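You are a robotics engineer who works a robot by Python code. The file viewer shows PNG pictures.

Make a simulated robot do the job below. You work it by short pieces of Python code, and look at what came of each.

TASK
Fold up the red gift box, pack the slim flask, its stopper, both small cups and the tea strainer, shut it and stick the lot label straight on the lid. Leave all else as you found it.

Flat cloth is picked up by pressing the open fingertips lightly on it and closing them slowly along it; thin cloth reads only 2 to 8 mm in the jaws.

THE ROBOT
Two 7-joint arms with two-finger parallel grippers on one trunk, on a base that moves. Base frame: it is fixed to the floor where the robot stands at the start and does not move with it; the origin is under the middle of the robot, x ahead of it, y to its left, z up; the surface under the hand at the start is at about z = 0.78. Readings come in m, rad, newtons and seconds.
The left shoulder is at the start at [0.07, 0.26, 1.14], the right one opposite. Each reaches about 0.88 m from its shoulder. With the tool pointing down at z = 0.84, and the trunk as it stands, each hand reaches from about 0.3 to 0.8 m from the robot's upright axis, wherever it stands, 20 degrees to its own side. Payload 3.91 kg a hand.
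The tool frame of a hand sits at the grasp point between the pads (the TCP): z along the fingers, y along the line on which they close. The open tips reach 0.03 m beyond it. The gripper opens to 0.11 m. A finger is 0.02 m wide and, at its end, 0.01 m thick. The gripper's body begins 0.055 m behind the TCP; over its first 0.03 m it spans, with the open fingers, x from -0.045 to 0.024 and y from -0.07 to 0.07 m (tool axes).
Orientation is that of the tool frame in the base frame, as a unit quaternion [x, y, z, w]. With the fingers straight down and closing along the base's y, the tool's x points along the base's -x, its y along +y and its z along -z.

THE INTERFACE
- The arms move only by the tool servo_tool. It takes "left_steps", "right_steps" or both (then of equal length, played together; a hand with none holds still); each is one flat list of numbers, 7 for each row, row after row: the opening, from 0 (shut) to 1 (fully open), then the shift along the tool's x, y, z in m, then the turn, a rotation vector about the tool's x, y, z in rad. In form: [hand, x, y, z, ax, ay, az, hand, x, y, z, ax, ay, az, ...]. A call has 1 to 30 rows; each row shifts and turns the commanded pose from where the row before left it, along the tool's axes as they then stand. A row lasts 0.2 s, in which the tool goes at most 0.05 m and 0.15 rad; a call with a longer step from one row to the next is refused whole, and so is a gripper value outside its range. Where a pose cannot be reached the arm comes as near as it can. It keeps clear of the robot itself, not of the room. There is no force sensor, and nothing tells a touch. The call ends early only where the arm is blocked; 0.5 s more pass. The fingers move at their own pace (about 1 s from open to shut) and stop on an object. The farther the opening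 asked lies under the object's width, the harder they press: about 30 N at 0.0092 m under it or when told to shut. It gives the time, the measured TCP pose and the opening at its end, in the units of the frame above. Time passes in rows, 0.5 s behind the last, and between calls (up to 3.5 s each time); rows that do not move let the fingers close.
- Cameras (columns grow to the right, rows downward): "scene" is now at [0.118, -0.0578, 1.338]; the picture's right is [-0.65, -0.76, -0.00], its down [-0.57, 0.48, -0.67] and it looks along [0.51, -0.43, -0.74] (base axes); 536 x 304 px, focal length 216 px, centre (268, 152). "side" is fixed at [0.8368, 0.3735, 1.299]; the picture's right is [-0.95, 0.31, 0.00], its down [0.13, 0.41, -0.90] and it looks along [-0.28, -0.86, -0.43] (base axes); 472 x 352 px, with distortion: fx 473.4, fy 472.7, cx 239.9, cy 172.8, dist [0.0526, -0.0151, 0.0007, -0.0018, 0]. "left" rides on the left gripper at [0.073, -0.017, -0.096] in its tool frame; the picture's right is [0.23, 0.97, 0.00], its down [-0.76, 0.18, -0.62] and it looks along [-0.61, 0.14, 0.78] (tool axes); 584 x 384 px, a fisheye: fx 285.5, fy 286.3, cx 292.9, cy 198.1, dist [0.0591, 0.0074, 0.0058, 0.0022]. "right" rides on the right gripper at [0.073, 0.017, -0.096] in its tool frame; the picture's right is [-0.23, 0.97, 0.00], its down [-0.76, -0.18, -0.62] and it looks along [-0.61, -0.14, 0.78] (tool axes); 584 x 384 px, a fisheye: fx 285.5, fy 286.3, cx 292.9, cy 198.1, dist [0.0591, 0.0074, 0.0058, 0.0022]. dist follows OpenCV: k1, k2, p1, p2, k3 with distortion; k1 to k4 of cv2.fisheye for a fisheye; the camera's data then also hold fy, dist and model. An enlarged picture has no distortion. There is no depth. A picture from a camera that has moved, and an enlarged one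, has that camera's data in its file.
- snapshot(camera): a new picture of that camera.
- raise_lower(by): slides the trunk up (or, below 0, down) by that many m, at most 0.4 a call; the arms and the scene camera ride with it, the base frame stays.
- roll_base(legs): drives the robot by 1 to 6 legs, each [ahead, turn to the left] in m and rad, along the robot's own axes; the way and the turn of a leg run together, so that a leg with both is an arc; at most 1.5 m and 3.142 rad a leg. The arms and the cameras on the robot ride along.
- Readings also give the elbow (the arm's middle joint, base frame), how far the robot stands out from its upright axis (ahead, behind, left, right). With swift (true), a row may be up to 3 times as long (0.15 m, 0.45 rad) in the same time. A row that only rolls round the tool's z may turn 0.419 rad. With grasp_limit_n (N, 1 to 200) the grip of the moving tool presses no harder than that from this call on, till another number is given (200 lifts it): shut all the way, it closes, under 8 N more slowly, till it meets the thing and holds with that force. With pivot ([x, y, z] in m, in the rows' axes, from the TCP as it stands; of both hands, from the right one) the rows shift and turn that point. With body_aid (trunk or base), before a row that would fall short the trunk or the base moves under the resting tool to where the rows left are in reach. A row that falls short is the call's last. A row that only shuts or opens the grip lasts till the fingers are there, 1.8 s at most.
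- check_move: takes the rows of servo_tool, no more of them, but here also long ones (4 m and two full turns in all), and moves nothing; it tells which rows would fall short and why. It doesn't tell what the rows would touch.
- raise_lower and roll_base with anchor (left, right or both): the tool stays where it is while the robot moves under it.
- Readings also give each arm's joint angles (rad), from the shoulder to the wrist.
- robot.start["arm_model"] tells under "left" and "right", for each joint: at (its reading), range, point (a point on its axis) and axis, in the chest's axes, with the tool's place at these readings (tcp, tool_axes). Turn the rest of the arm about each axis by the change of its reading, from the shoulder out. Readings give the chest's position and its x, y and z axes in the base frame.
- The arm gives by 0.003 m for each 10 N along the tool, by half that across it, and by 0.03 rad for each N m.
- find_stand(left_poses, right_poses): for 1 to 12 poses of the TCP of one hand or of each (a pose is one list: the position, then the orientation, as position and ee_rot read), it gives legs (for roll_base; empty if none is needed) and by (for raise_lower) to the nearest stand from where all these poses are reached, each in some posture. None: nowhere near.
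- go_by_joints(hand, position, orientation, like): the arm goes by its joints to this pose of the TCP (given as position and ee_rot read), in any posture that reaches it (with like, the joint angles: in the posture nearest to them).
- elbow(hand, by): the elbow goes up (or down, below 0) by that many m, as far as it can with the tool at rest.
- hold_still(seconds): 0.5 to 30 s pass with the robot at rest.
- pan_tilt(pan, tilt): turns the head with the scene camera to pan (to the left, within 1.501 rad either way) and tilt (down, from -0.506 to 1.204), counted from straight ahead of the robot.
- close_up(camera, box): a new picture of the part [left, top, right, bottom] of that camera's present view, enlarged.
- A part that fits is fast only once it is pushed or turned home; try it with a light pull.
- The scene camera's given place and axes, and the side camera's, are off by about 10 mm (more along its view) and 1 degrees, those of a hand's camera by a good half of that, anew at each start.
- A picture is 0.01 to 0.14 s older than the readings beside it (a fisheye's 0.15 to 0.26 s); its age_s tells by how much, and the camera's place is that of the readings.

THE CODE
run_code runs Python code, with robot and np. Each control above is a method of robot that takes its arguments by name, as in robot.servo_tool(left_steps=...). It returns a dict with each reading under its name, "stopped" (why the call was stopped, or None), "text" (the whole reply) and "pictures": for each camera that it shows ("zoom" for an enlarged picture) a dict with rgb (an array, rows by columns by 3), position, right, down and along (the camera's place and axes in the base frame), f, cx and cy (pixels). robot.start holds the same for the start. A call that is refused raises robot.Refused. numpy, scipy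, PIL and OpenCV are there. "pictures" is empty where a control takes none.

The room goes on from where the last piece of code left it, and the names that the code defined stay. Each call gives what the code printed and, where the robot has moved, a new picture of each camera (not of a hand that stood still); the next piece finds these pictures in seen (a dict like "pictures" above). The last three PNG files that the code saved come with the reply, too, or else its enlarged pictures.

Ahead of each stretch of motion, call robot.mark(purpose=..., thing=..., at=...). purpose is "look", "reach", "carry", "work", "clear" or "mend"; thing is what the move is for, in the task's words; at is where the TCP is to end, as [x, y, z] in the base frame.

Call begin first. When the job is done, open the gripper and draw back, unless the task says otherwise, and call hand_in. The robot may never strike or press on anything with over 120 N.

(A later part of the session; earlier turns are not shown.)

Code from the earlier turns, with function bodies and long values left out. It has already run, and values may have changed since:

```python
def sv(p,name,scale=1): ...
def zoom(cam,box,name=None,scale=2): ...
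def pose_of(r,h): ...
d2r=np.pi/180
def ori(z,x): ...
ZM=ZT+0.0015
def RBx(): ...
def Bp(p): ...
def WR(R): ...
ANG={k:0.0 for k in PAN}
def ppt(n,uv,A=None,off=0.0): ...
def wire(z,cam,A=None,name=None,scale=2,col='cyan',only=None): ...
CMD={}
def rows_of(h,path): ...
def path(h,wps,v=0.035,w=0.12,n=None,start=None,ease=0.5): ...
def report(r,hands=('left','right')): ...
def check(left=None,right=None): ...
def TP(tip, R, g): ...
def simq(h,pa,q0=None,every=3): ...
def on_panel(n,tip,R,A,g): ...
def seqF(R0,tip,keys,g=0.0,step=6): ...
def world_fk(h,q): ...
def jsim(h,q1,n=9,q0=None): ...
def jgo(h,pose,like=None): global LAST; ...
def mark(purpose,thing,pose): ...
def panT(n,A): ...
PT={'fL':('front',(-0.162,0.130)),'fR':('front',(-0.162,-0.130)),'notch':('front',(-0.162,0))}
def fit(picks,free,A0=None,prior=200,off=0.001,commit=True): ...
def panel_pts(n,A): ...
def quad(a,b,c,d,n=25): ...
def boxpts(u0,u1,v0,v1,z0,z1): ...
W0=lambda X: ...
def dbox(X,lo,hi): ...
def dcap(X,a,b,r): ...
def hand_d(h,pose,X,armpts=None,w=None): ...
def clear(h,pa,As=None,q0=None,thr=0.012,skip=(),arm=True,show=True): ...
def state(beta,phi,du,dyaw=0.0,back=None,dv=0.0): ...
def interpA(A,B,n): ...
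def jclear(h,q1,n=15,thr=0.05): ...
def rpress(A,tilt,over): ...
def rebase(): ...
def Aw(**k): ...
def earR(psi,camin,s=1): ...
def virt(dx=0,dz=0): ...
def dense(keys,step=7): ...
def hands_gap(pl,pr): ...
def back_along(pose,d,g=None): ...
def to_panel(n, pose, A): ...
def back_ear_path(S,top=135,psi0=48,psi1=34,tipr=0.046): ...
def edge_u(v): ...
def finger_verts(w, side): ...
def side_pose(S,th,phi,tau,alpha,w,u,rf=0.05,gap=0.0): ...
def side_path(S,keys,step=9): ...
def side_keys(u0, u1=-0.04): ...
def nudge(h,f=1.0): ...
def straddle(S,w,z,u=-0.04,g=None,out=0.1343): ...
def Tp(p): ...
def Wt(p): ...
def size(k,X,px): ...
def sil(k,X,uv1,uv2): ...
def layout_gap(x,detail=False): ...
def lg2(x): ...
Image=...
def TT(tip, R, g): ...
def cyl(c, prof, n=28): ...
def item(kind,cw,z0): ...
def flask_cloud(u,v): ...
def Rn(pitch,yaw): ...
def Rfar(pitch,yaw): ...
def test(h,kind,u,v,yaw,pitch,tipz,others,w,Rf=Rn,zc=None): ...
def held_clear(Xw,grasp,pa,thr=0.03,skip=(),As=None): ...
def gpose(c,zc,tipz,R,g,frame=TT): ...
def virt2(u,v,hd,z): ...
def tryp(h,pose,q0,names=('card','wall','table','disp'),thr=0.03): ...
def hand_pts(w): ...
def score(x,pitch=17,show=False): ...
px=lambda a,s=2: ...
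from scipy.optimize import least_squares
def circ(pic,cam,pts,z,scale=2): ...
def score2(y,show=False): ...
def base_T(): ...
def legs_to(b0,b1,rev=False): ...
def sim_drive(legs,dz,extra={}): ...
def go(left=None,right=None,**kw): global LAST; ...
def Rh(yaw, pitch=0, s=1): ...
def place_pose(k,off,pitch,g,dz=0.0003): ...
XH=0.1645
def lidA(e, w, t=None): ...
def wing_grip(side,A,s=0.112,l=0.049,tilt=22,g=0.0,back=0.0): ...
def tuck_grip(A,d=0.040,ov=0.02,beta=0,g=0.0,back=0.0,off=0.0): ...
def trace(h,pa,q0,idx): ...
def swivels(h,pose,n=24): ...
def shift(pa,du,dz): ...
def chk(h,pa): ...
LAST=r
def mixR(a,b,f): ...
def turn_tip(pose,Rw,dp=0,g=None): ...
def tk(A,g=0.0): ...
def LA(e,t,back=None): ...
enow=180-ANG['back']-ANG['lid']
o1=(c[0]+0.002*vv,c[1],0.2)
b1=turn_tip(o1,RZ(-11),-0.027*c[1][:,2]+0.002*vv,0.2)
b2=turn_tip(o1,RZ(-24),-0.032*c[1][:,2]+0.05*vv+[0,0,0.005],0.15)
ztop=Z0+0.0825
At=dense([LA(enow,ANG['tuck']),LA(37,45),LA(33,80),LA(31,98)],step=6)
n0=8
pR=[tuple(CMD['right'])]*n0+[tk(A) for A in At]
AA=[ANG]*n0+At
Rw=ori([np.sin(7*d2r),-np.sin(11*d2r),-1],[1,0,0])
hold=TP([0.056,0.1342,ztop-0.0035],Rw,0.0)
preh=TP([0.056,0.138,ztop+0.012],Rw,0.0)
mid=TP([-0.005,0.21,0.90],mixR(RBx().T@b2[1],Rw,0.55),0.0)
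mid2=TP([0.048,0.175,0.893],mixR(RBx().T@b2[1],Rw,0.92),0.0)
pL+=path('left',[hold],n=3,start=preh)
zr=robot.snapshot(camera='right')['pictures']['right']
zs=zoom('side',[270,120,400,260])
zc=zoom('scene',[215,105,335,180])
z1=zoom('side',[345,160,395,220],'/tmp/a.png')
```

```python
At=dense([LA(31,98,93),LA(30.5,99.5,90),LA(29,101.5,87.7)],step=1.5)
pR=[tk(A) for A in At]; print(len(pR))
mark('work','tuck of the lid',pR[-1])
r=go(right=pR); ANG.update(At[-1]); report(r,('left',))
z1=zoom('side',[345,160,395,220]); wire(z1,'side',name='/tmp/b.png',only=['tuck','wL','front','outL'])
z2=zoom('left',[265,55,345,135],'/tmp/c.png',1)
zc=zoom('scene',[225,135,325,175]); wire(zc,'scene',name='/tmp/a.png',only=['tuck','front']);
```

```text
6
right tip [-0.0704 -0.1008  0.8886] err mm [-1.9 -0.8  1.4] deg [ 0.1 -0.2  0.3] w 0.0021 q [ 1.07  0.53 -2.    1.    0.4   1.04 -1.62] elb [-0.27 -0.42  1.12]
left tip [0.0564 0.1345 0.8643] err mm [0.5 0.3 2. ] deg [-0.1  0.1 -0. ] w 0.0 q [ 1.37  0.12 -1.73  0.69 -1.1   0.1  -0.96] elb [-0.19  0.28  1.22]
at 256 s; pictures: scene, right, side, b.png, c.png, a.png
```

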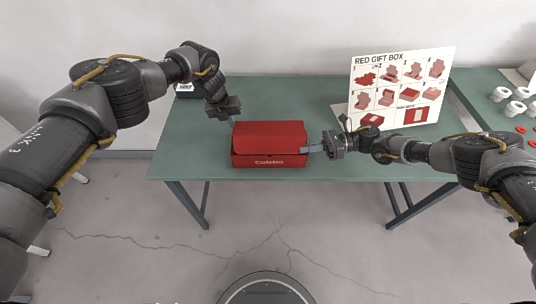

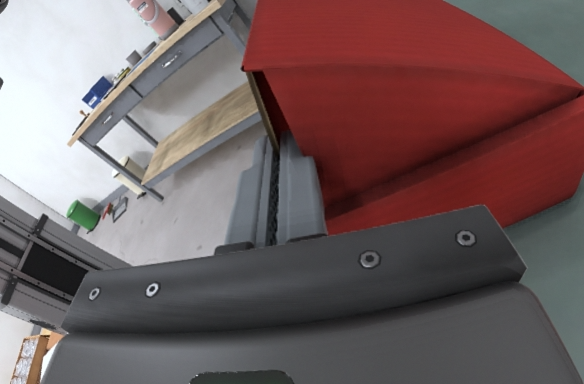

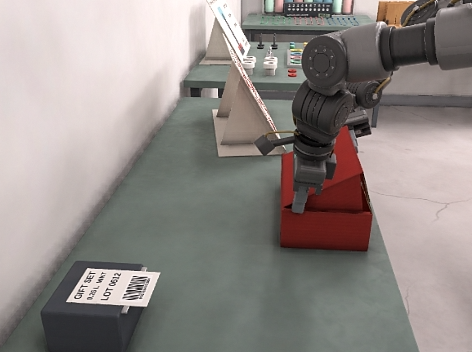

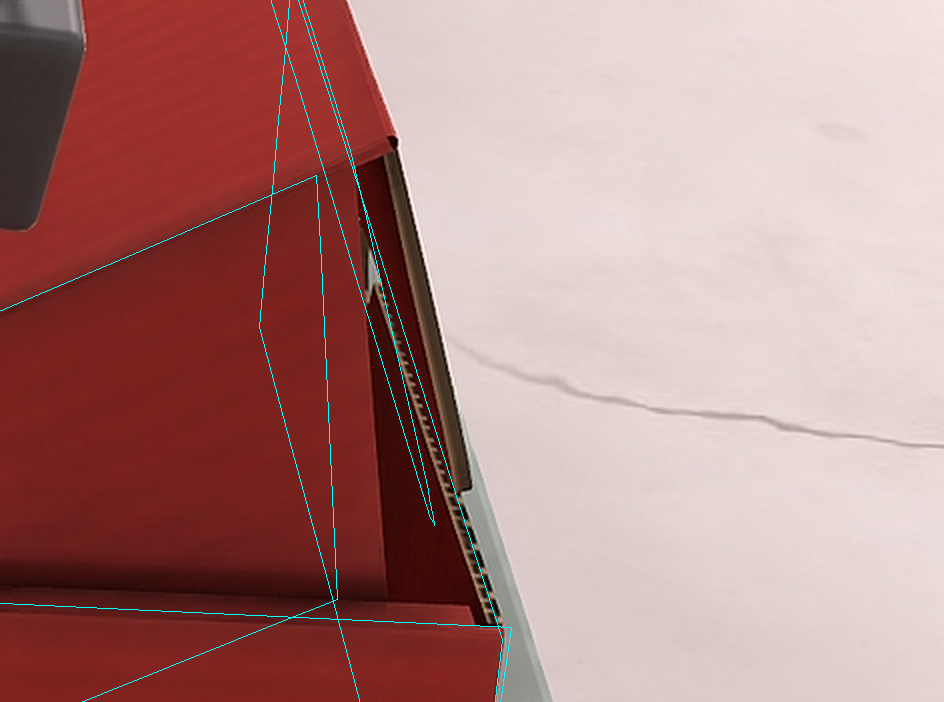

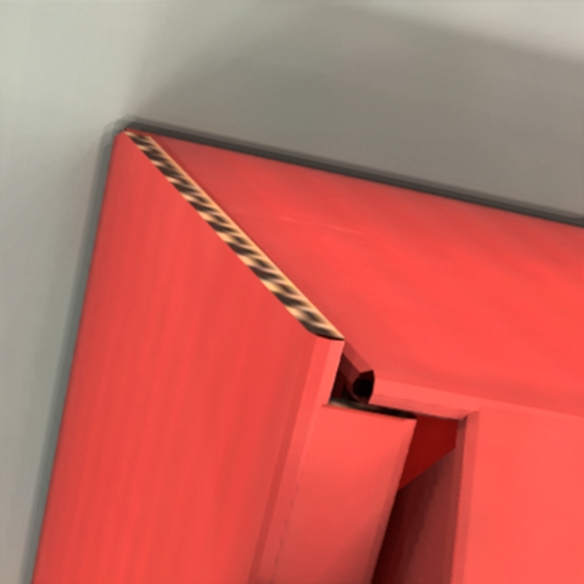

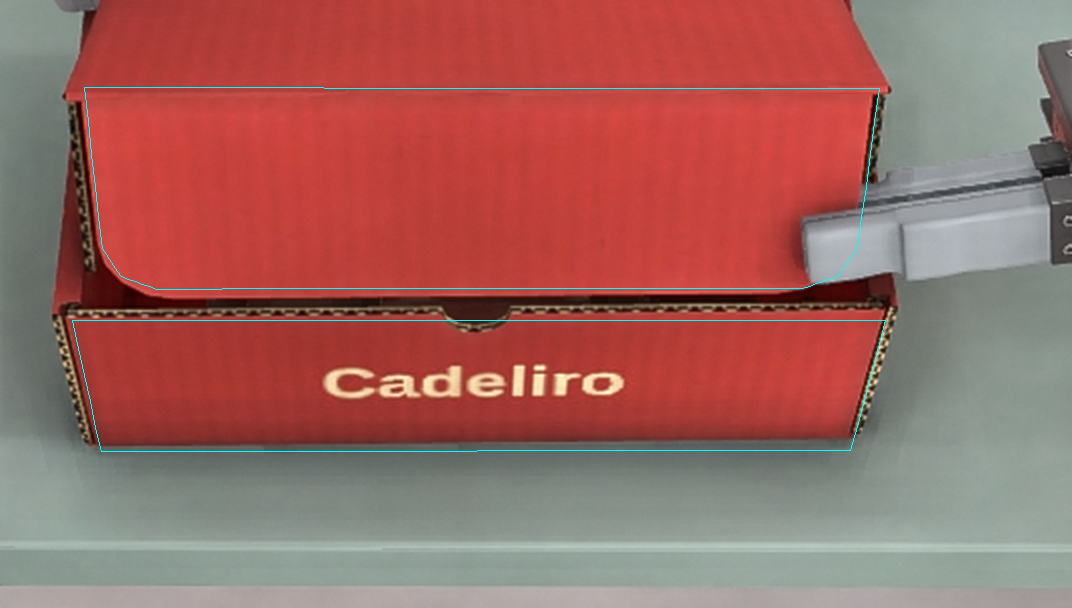

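```python
PT['tq1']=('tuck',(0.398,0.09)); PT['tq2']=('tuck',(0.398,-0.09))
ANG['lid']-=93-ANG['back']; ANG['back']=93
A=fit([(zc,'scene',2,{'lL':(67,95),'lR':(887,91),'fL':(68,311),'fR':(885,307),'notch':(477,309),'tM':(477,295)}),(z1,'side',2,{'lL':(390,146),'fL':(495,624),'oLF':(503,627),'wL1':(385,604)})],['du','dv','dyaw','lid','front','tuck'],off=0.0,commit=False)
print('e',180-A['back']-A['lid'])
wire(z1,'side',A=A,name='/tmp/b.png',only=['tuck','wL','front','outL'])
z3=zoom('right',[235,55,345,235]); a=wire(z3,'right',A=A,scale=1,only=['tuck','wR','front','outR']); im=Image.new('RGB',(a.width*2,a.height)); im.paste(Image.fromarray(z3['rgb']),(0,0)); im.paste(a,(a.width,0)); im.save('/tmp/a.png')
print('hand in tuck frame',to_panel('tuck',pose_of(LAST,'right')+(0,),A))
for v_ in (0.1,-0.1): print('tip',ppt('tuck',(0.398,v_),A).round(4),'wall',ppt('front',(-0.162,v_),A).round(4))
```

```text
rms 2.37 du 2.7±0.5, dv 1.7±0.3, dyaw 0.7±0.2, lid 57.1±0.2, front 91.7±0.4, tuck 102.1±0.9
e 29.90864215767919
hand in tuck frame (array([ 0.3773, -0.1016,  0.7816]), array([[-0.9856, -0.0081,  0.1689],
       [ 0.1689, -0.0068,  0.9856],
       [-0.0068,  0.9999,  0.008 ]]))
tip [-0.079   0.1007  0.8688] wall [-0.0797  0.1007  0.8603]
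tip [-0.0765 -0.0993  0.8688] wall [-0.0772 -0.0993  0.8603]
at 256 s; pictures: b.png, a.png
```

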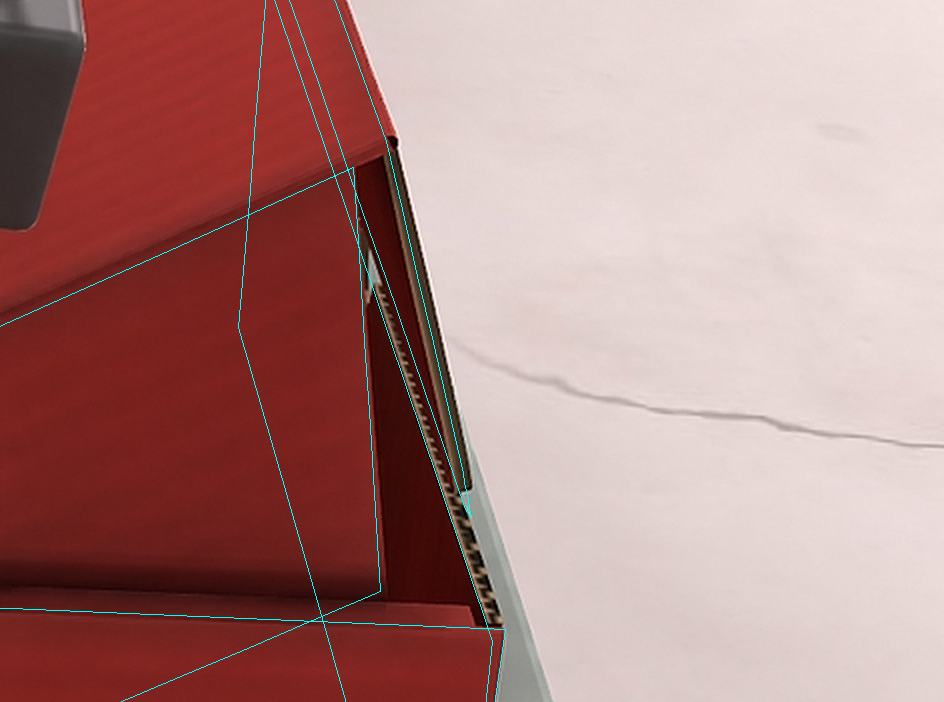

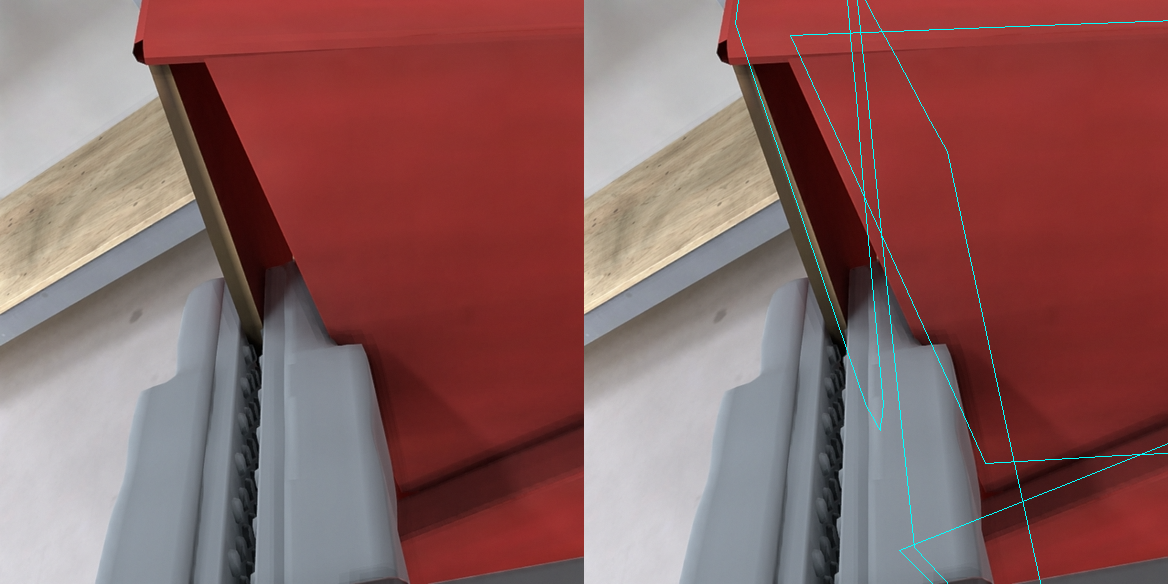

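```python
ANG.update(A); rebase()
tt,Rt=to_panel('tuck',CMD['right'],ANG); print(tt-[0.322,0,ZM])
def tipinfo(A): 
    a=ppt('tuck',(0.398,0),A); b=ppt('front',(-0.162,0),A); return 'tip-wall du %.1f dz %.1f'%((a[0]-b[0])*1000,(a[2]-b[2])*1000)
enow=180-ANG['back']-ANG['lid']; tnow=ANG['tuck']
At=dense([LA(enow,tnow),LA(26.2,tnow+0.5)],step=1.0); print(tipinfo(At[-1]))
pR=[tk(A) for A in At]
mark('work','tuck of the lid',pR[-1])
r=go(right=pR); ANG.update(At[-1]); report(r,('left',))
z1=zoom('side',[345,160,395,220],'/tmp/b.png')
zc=zoom('scene',[225,135,325,175]); wire(zc,'scene',name='/tmp/a.png',only=['tuck','front']); sv(zc,'/tmp/c.png',2)
```

```text
[ 0.0561 -0.1008  0.0021]
tip-wall du 1.3 dz -1.9
right tip [-0.075  -0.1026  0.8806] err mm [-1.6 -1.8  3.3] deg [0.2 0.3 0.4] w 0.0021 q [ 1.06  0.52 -2.    0.98  0.44  1.04 -1.67] elb [-0.28 -0.41  1.11]
left tip [0.0557 0.133  0.8643] err mm [0.7 1.3 1.9] deg [-0.1 -0.2 -0.1] w 0.0 q [ 1.37  0.12 -1.73  0.69 -1.1   0.1  -0.96] elb [-0.19  0.28  1.22]
at 257 s; pictures: scene, right, side, b.png, a.png, c.png
```

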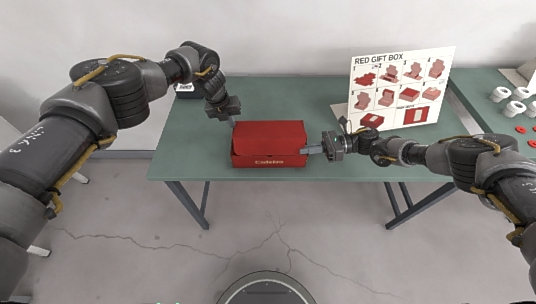

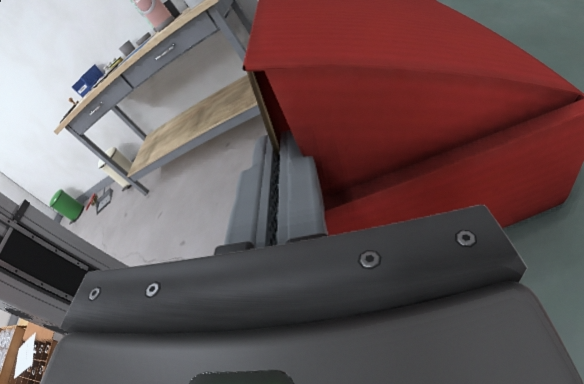

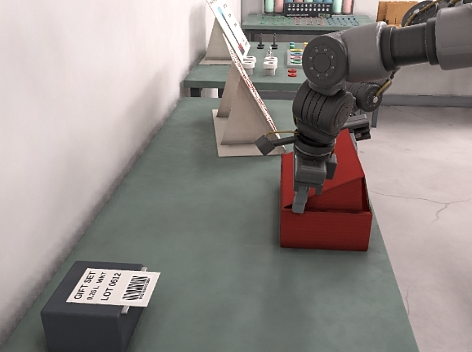

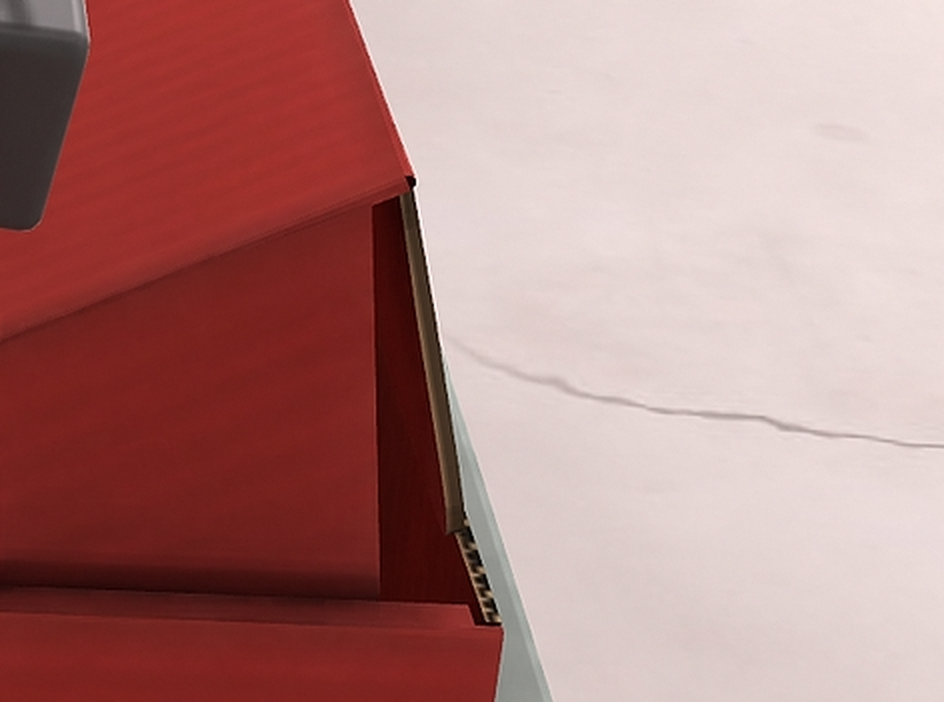

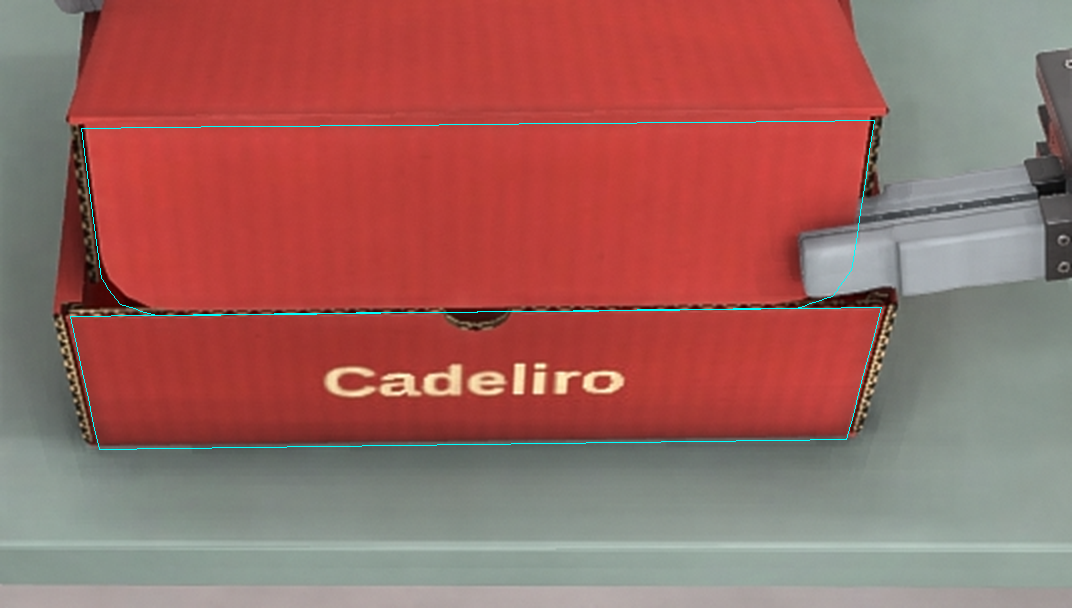

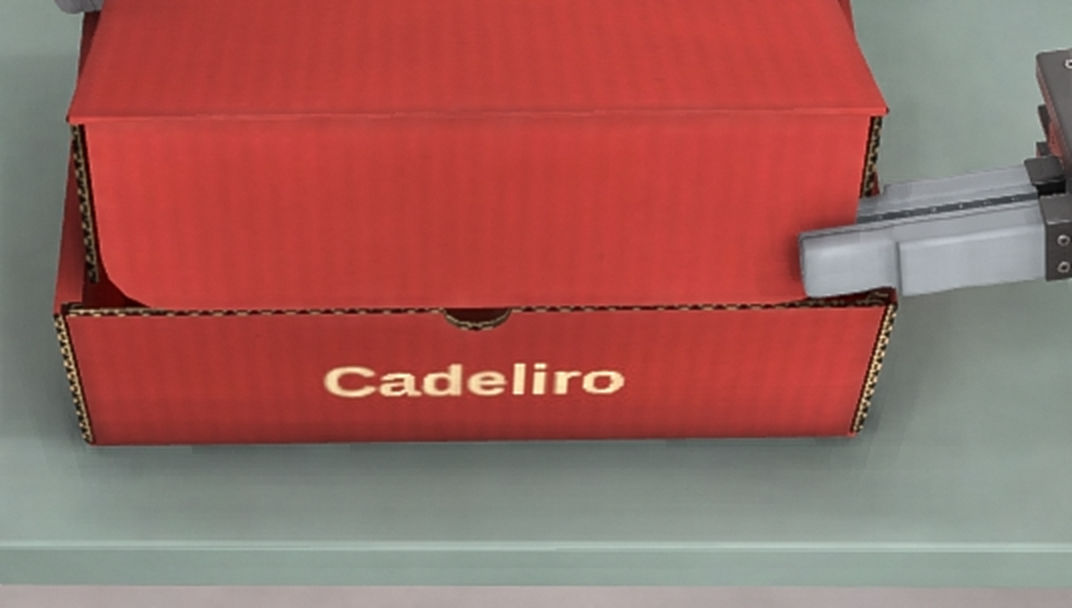

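```python
def solveA(du,dz,A0=None):
    A0=A0 or ANG; p0=ppt('tuck',(0.398,0),A0)+[du,0,dz]
    def f(x):
        B=dict(A0); B['lid'],B['tuck']=x; return (ppt('tuck',(0.398,0),B)-p0)[[0,2]]*1000
    x=least_squares(f,[A0['lid'],A0['tuck']]).x; B=dict(A0); B['lid'],B['tuck']=x; return B
Ab=dict(ANG)
At=[solveA(-0.0045*k/4,-0.0005,Ab) for k in (1,2,3,4)]; print([(round(180-a['back']-a['lid'],1),round(a['tuck'],1)) for a in At])
pR=[tk(A) for A in At]
mark('work','tuck of the lid',pR[-1])
r=go(right=pR); ANG.update(At[-1]); report(r,('left',))
z1=zoom('side',[345,160,395,220],'/tmp/b.png')
zc=zoom('scene',[225,135,325,175],'/tmp/c.png');
```

```text
[(np.float64(25.9), np.float64(101.7)), (np.float64(25.8), np.float64(100.9)), (np.float64(25.7), np.float64(100.0)), (np.float64(25.6), np.float64(99.1))]
right tip [-0.0773 -0.1022  0.8804] err mm [-0.7 -1.4  4.1] deg [ 0.1 -0.7  0.1] w 0.0021 q [ 1.06  0.52 -2.    0.99  0.42  1.04 -1.65] elb [-0.28 -0.41  1.11]
left tip [0.0557 0.133  0.8642] err mm [0.7 1.3 1.8] deg [-0.2 -0.2 -0.1] w 0.0 q [ 1.37  0.12 -1.73  0.69 -1.1   0.1  -0.96] elb [-0.19  0.28  1.22]
at 258 s; pictures: scene, right, side, b.png, c.png
```

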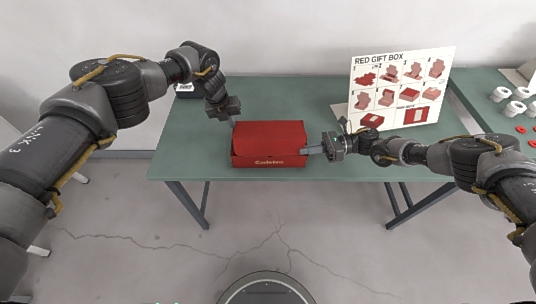

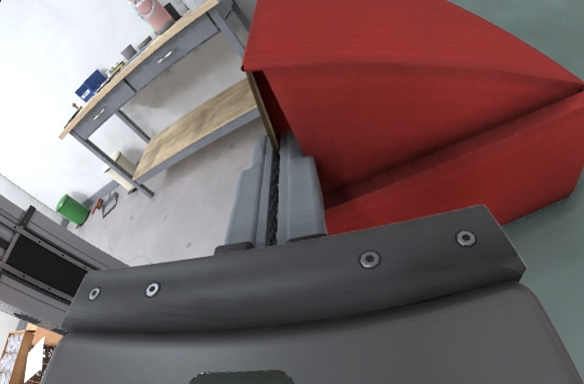

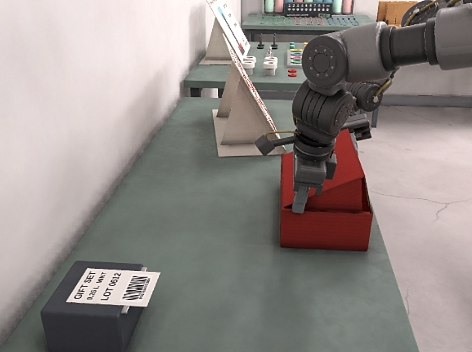

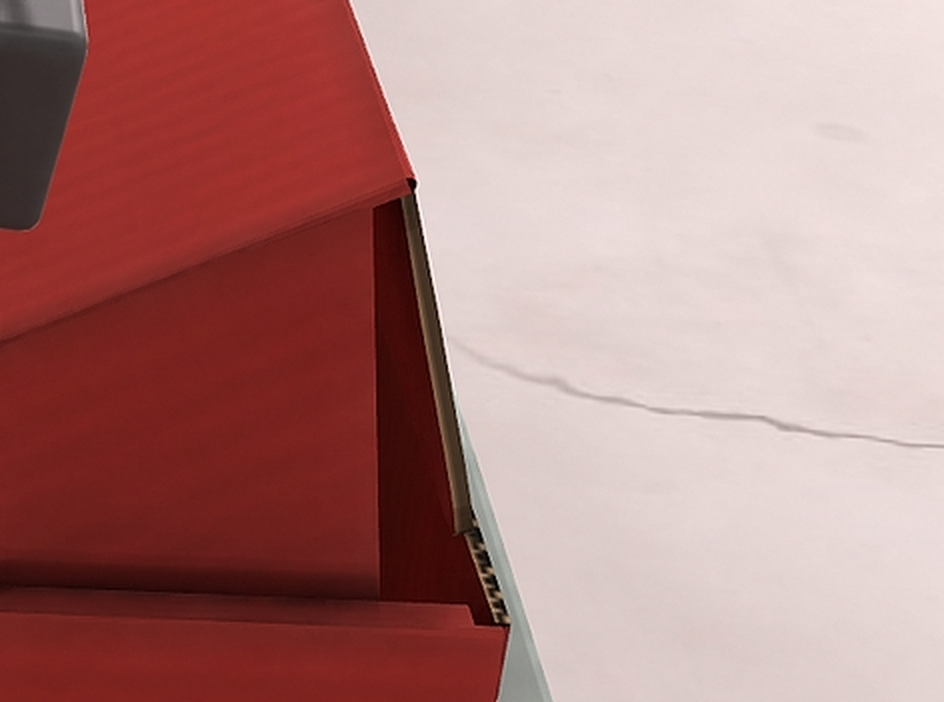

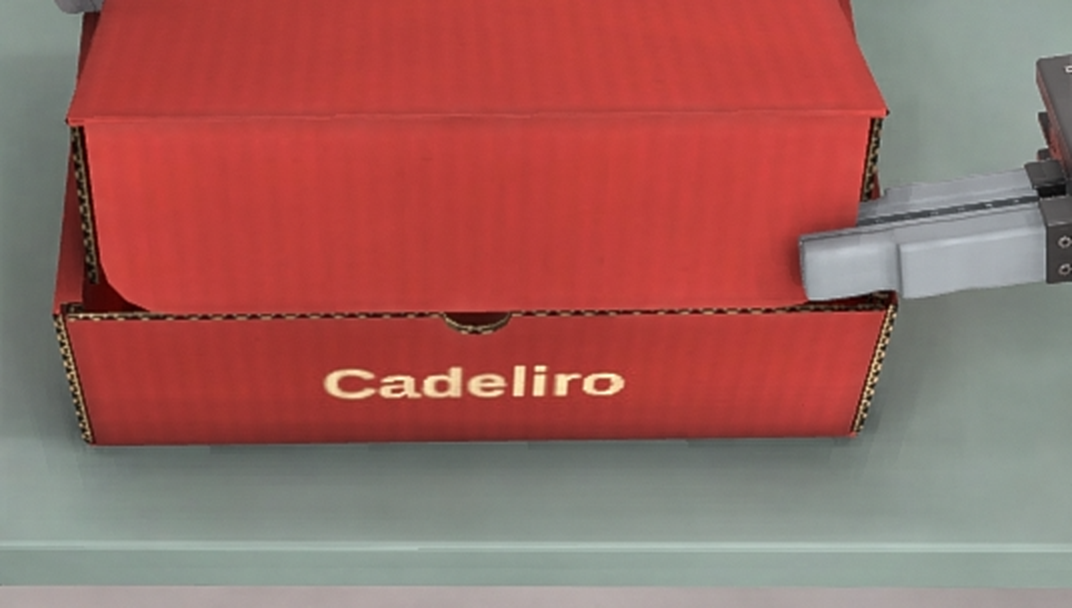

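```python
Ab=dict(ANG)
At=[solveA(-0.0042*k/4,0.0,Ab) for k in (1,2,3,4)]
pR=[tk(A) for A in At]
r=go(right=pR); ANG.update(At[-1]); report(r,('left',)); print(ANG['tuck'],180-ANG['back']-ANG['lid'])
z1=zoom('side',[345,160,395,220],'/tmp/b.png')
zc=zoom('scene',[225,135,325,175],'/tmp/c.png');
```

```text
right tip [-0.0782 -0.1023  0.881 ] err mm [ 1.8 -1.5  5.1] deg [ 0.2 -0.8  0.1] w 0.0021 q [ 1.05  0.53 -1.99  0.99  0.4   1.05 -1.62] elb [-0.28 -0.42  1.11]
left tip [0.0557 0.133  0.8642] err mm [0.7 1.3 1.8] deg [-0.1 -0.2 -0.1] w 0.0 q [ 1.37  0.12 -1.73  0.69 -1.1   0.1  -0.96] elb [-0.19  0.28  1.22]
95.72163213628826 25.113877078325267
at 259 s; pictures: scene, right, side, b.png, c.png
```

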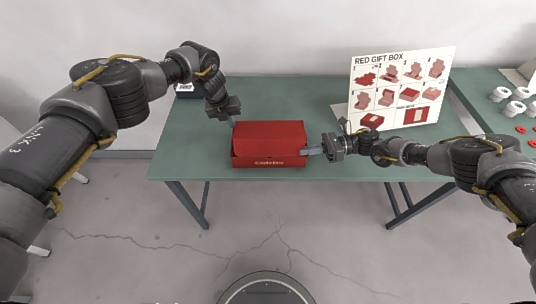

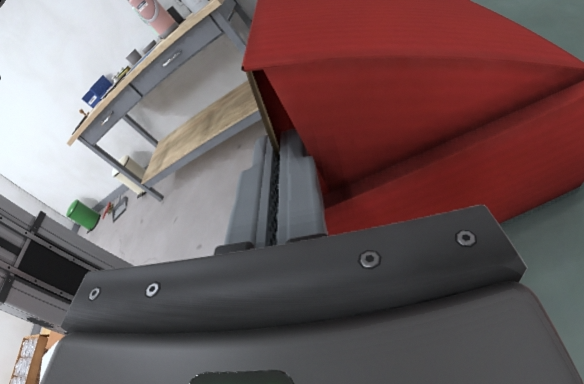

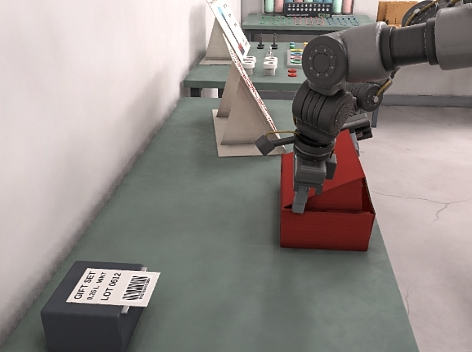

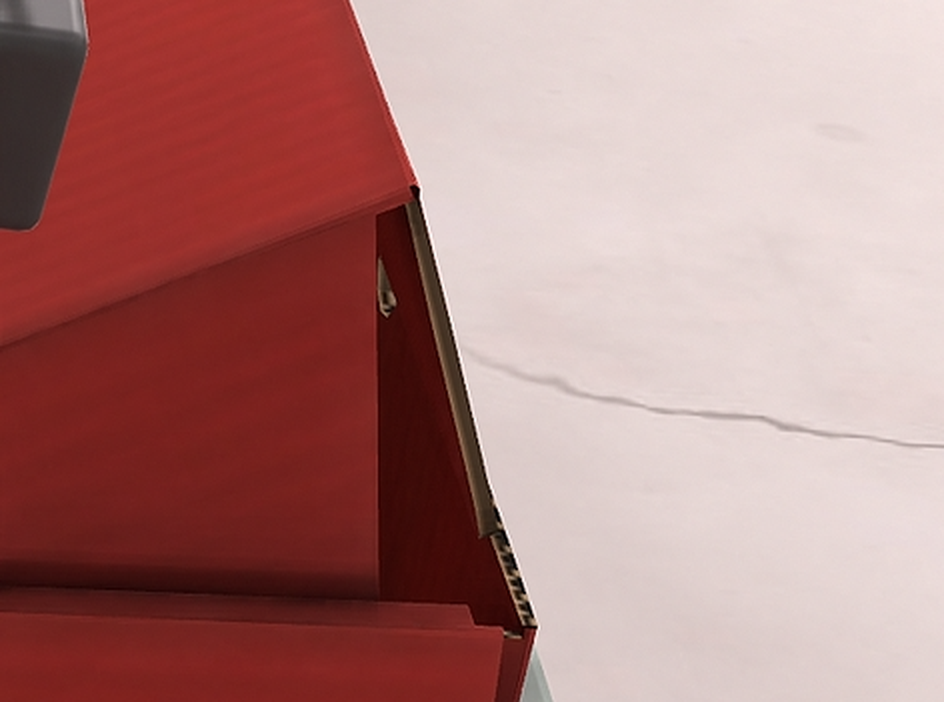

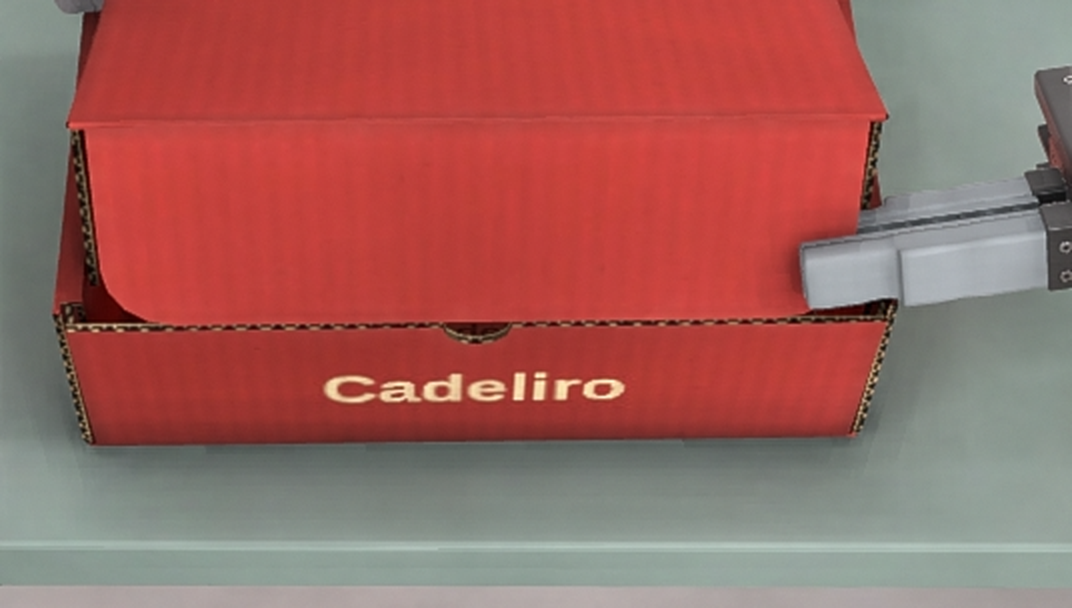

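```python
ANG['front']=88.0; Ab=dict(ANG)
At=[solveA(0,0.003,Ab),solveA(0.0005,0.0062,Ab),solveA(0.004,0.0068,Ab),solveA(0.0072,0.0062,Ab),solveA(0.0075,0.003,Ab),solveA(0.0068,0.0,Ab),solveA(0.006,-0.0025,Ab)]
print([(round(180-a['back']-a['lid'],1),round(a['tuck'],1)) for a in At])
pR=[tk(A) for A in At]
ps=(pR[-1][0]+[0,0,0.0014],pR[-1][1],0.02); clear('right',[ps],[At[-1]],thr=0.01,arm=False,skip=[('finger','tuck')])
mark('work','tuck of the lid',pR[-1])
r=go(right=pR); ANG.update(At[-1]); report(r,('left',))
z1=zoom('side',[345,160,395,220],'/tmp/b.png')
zc=zoom('scene',[225,135,325,175],'/tmp/c.png');
```

```text
[(np.float64(26.1), np.float64(95.8)), (np.float64(27.3), np.float64(96.2)), (np.float64(28.0), np.float64(99.0)), (np.float64(28.1), np.float64(101.5)), (np.float64(27.0), np.float64(101.7)), (np.float64(25.8), np.float64(101.1)), (np.float64(24.9), np.float64(100.4))]
right 1 rows; ik err 0 finger-wR -1@0; finger-inR 1@0; finger-topR 1@0; finger-outR 1@0; finger-front 6@0; finger-eFR 8@0
right tip [-0.0771 -0.1018  0.8763] err mm [-1.4 -1.   2.2] deg [ 0.2 -0.3  0.2] w 0.0021 q [ 1.04  0.52 -2.    0.97  0.43  1.04 -1.68] elb [-0.28 -0.41  1.11]
left tip [0.0563 0.1329 0.8641] err mm [1.2 1.2 1.7] deg [-0.1 -0.2 -0.1] w 0.0 q [ 1.37  0.12 -1.73  0.69 -1.1   0.1  -0.96] elb [-0.19  0.28  1.22]
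at 261 s; pictures: scene, right, side, b.png, c.png
```

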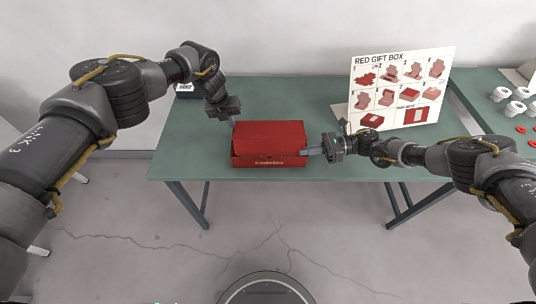

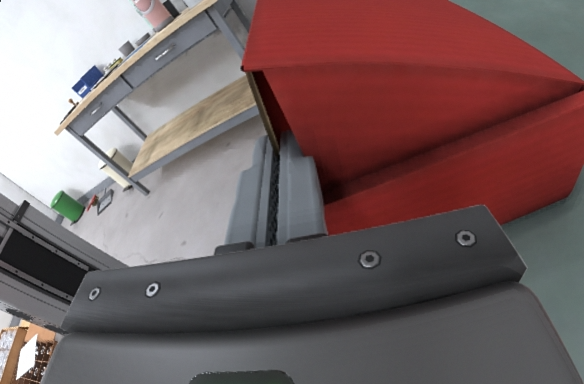

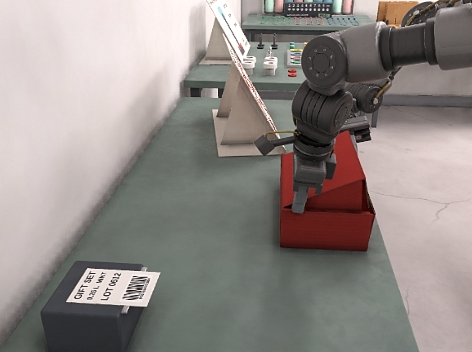

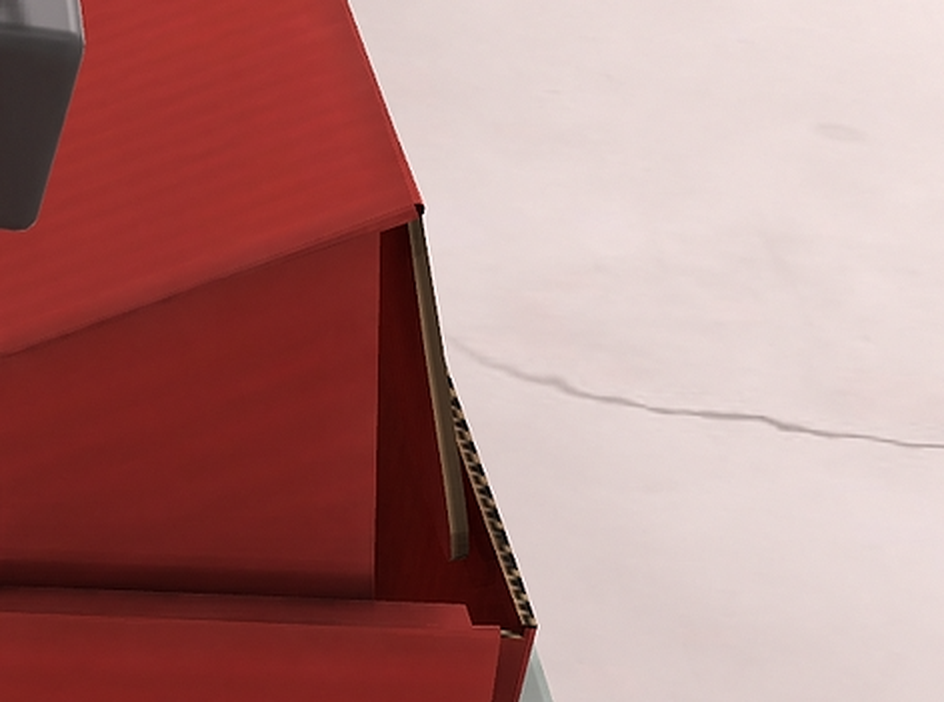

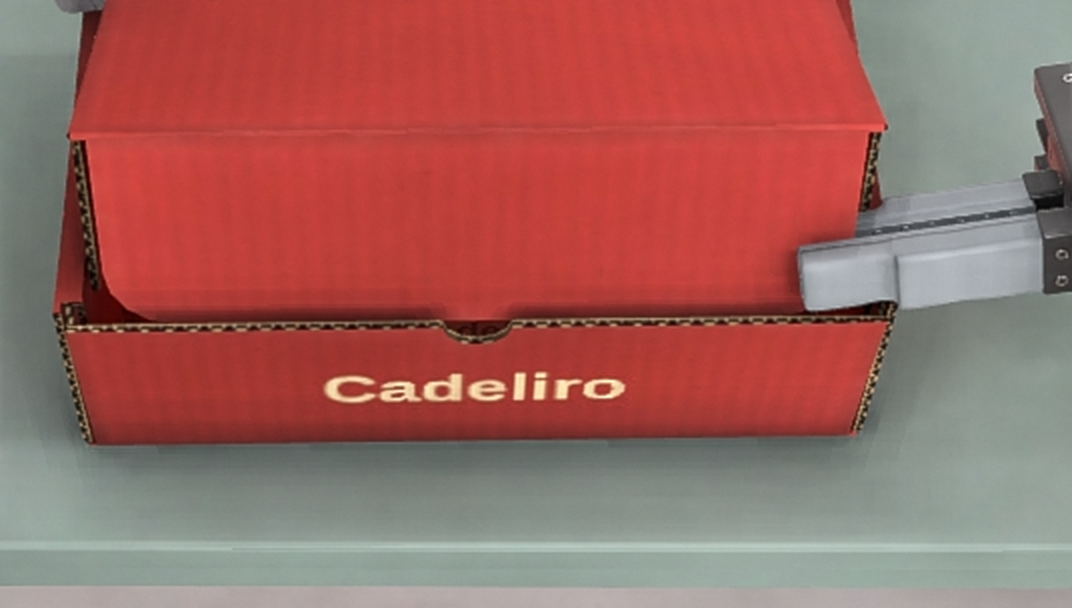

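```python
A=fit([(zc,'scene',2,{'lL':(69,134),'lR':(885,128),'fL':(68,328),'fR':(886,320),'notch':(477,324)}),(z1,'side',2,{'lL':(417,211),'fL':(528,624),'oLF':(498,628)})],['du','dv','dyaw','lid','front'],off=0.0,commit=False)
print('e',180-A['back']-A['lid'])
ANG.update(A); rebase()
def lid_touch(A,s,v,R,press=0.0):
    # lowest fingertip edge (robot side) on the lid's top face at s, v
    Rp,t=panT('lid',A); P=Rp@np.array([XH+s,v,ZM-0.0015])+t; n=-Rp[:,2]
    cs=np.array([[x,y,0] for x in (-0.0095,0.0095) for y in (-0.007,0.007)])@R.T; k=np.argmin(cs@n)
    return TP(P-cs[k]*np.array([1,0,1])-press*n,R,0.0)
enow=180-ANG['back']-ANG['lid']
Rl_=ori([np.sin(4*d2r),0,-1],[1,0,0]); LS,LV=0.115,0.055
tL=lid_touch(ANG,LS,LV,Rl_,0.0008); print(Bp(tL[0]))
c=CMD['left']
pL=path('left',[(c[0]+[0,0,0.02]+0.003*RBx()[:,1],c[1],0),TP([0.025,0.125,0.925],mixR(Rw,Rl_,0.5),0),(tL[0]+[0,0,0.014]+0.003*RBx()[:,1],tL[1],0)],v=0.025); pL+=path('left',[tL],n=3,start=pL[-1])
clear('left',pL,thr=0.012); hands_gap(pL,[CMD['right']]); print(robot.check_move(left_steps=rows_of('left',pL))['text'])
```

```text
rms 2.18 du 0.4±0.5, dv -0.3±0.3, dyaw -0.0±0.2, lid 61.4±0.2, front 87.6±0.4
e 25.551065914309525
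[-0.0168  0.055   0.9435]
left 11 rows; ik err 0.0 finger-lid 1@10; finger-wL 1@0; finger-outL 9@0; finger-topL 9@0; finger-inL 10@0
   qmin [ 1.39 -0.02 -1.82  0.72 -1.34 -0.03 -0.94] qmax [ 1.51  0.16 -1.69  1.03 -1.12  0.09 -0.53]
gap between hands 157 mm
every row is in reach
at 261 s; pictures: scene, side
```

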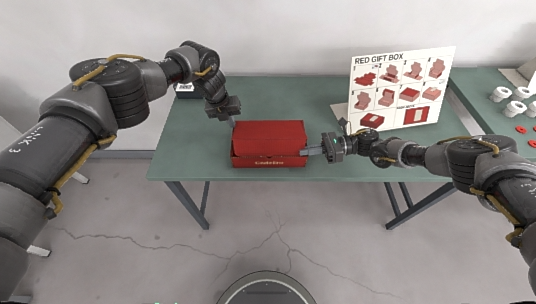

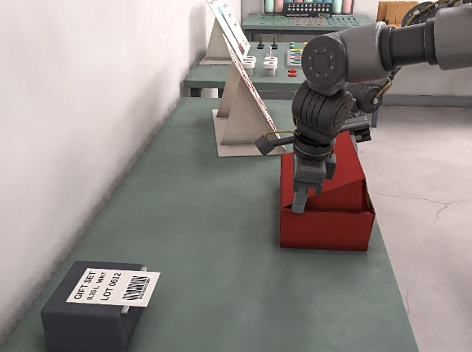

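```python
tL=lid_touch(ANG,LS,LV,Rl_,0.0015)
pL=path('left',[(c[0]+[0,0,0.02]+0.003*RBx()[:,1],c[1],0),TP([0.025,0.125,0.925],mixR(Rw,Rl_,0.5),0),(tL[0]+[0,0,0.014]+0.003*RBx()[:,1],tL[1],0)],v=0.025); pL+=path('left',[tL],n=3,start=pL[-1])
mark('reach','lid of the gift box',tL)
r=go(left=pL); report(r,('right',))
z1=zoom('side',[300,140,400,230],'/tmp/b.png')
zl=zoom('left',[240,100,360,200],'/tmp/a.png',1)
zc=zoom('scene',[220,105,330,175],'/tmp/c.png');
```

```text
left tip [-0.0156  0.0554  0.9137] err mm [-0.5  0.5  0.7] deg [-0.1  0.   0.2] w 0.0 q [ 1.55 -0.03 -1.94  1.03 -1.21  0.11 -0.45] elb [-0.18  0.23  1.28]
right tip [-0.0768 -0.1006  0.8735] err mm [-0.9  0.  -0.7] deg [ 0.3  0.1 -0.1] w 0.0021 q [ 1.04  0.5  -2.01  0.95  0.47  1.04 -1.64] elb [-0.28 -0.41  1.11]
at 263 s; pictures: scene, left, side, b.png, a.png, c.png
```

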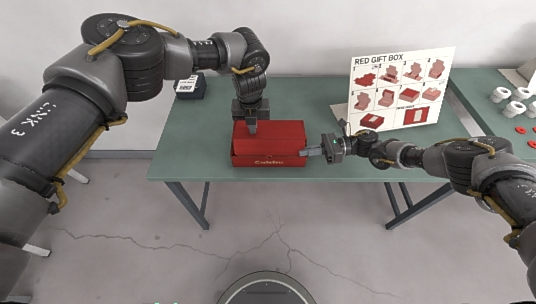

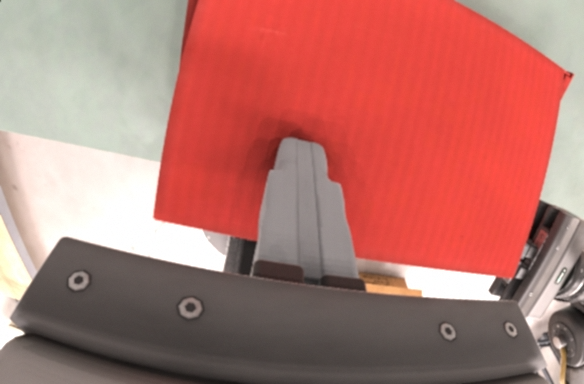

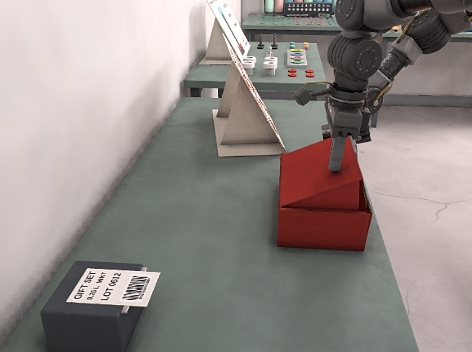

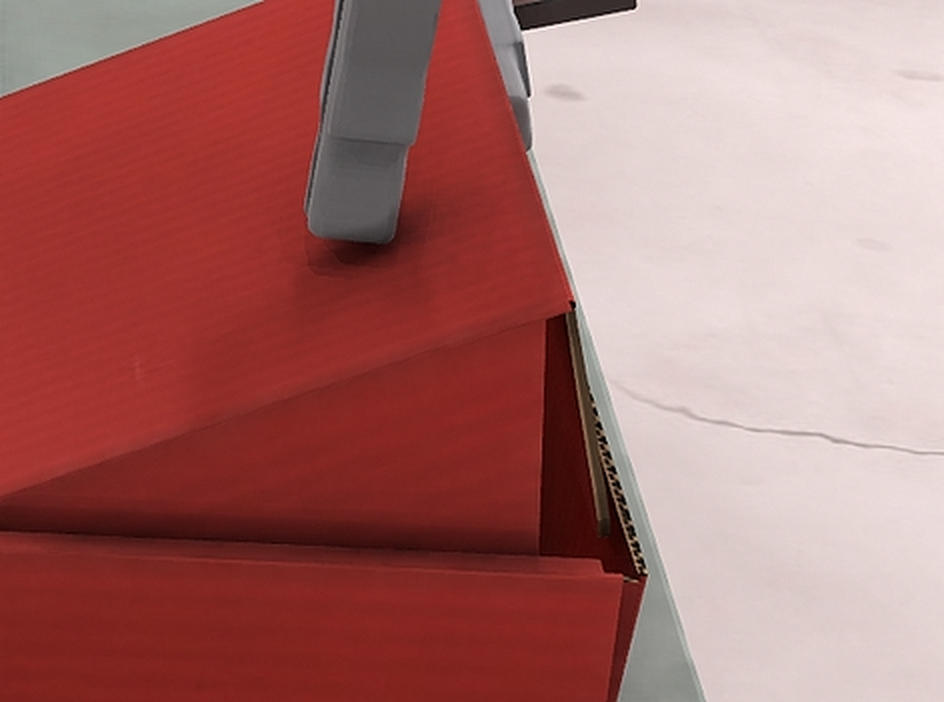

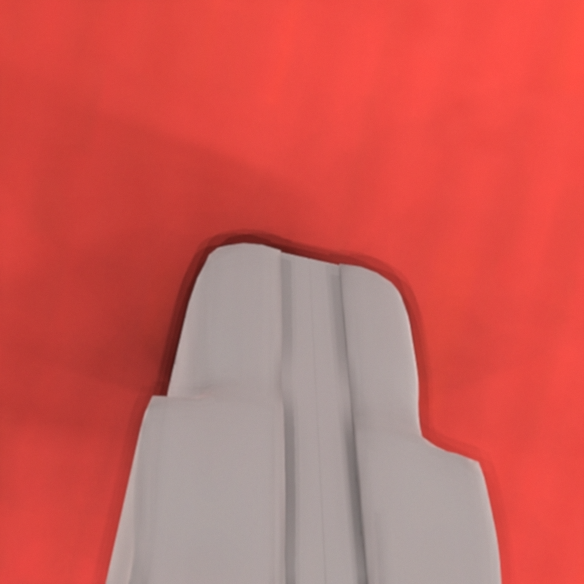

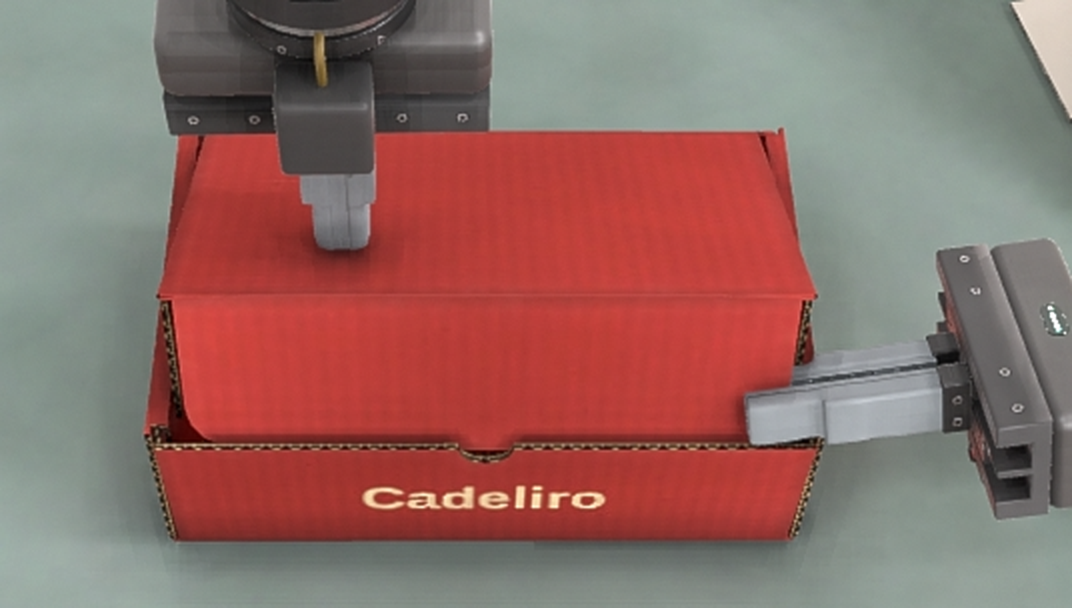

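```python
zl=robot.snapshot(camera='left')['pictures']['left']
A=fit([(zc,'scene',2,{'lL':(160,297),'lR':(815,296),'fL':(157,446),'fR':(818,446),'notch':(486,446)}),(z1,'side',2,{'lL':(570,306),'fL':(642,575),'oLF':(621,576)}),(zl,'left',1,{'lL':(156,217),'lR':(512,274),'oRB':(569,75)})],['du','dv','dyaw','lid','front'],off=0.0,commit=False)
print('e',180-A['back']-A['lid']); ANG.update(A); rebase()
tip,Rq=to_panel('lid',pose_of(LAST,'left')+(0,),ANG); cs=np.array([[x,y,0] for x in (-0.0095,0.0095) for y in (-0.007,0.007)])@Rq.T+tip-[XH,0,ZM]; print(cs.round(4))
A2=fit([(zc,'scene',2,{'tM':(486,451)})],['tuck'],off=0.0,commit=False); print(tipinfo(A2), to_panel('tuck',pose_of(LAST,'right')+(0,),ANG)[0])
```

```text
rms 1.83 du 3.5±0.5, dv -0.8±0.4, dyaw -0.8±0.2, lid 62.4±0.2, front 88.0±0.5
e 24.56117583997724
[[ 0.1198  0.0628 -0.0006]
 [ 0.1195  0.0488 -0.0007]
 [ 0.1031  0.0631 -0.0097]
 [ 0.1029  0.0491 -0.0098]]
rms 0.6 tuck 99.1±0.9
tip-wall du 2.0 dz -5.4 [ 0.3786 -0.1009  0.7807]
at 263 s; pictures: none, as the robot has not moved
```

```python
enow=180-ANG['back']-ANG['lid']; LS,LV=0.1196,0.0555
def lt(e,press=0.0015): return lid_touch(LA(e,ANG['tuck']),LS,LV,Rl_,press)
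print((lt(enow)[0]-CMD['left'][0])@RBx()*1000)
c=CMD['right']; nout=c[1][:,1]*np.sign(-c[1][:,1]@RBx()[:,0]); print('outward',nout@RBx())
def rr_(d,g,back=0,up=0): return (c[0]+d*nout-back*c[1][:,2]+[0,0,up],c[1],g)
pR=[rr_(0.0005,0.0),rr_(0.0012,0.05),rr_(0.0015,0.05),rr_(0.0018,0.05),rr_(0.0022,0.05),rr_(0.0026,0.05),rr_(0.003,0.05),rr_(0.0045,0.11),rr_(0.0062,0.11),rr_(0.0062,0.11,0.008,0.001),rr_(0.0062,0.11,0.022,0.002),rr_(0.0062,0.11,0.04,0.004),rr_(0.0062,0.11,0.05,0.005)]
pL=[lt(enow,0.0028),lt(enow,0.0035),lt(enow-0.3,0.0035),lt(23.4,0.0035),lt(22.6,0.0035),lt(21.8,0.0035),lt(21.3,0.0035)]
mark('work','lid of the gift box',pL[-1])
r=go(left=pL,right=pR); ANG['lid']=180-ANG['back']-21
z1=zoom('side',[300,140,400,230],'/tmp/b.png')
zc=zoom('scene',[220,105,330,175],'/tmp/c.png');
```

```text
[-0.7708  0.0186  0.1122]
outward [-0.9696 -0.002   0.2448]
left tip [-0.023   0.0543  0.9086] err mm [ 0.4 -1.2  3.6] deg [-0.  -0.1  0.2] w 0.0 q [ 1.54 -0.03 -1.95  1.04 -1.2   0.1  -0.46] elb [-0.19  0.23  1.28]
right tip [-0.0834 -0.1521  0.8894] err mm [-1.7 -1.9  0.6] deg [-0.3 -0.2 -0.2] w 0.012 q [ 1.07  0.61 -2.03  1.    0.48  1.09 -1.64] elb [-0.29 -0.45  1.13]
at 266 s; pictures: scene, right, left, side, b.png, c.png
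```

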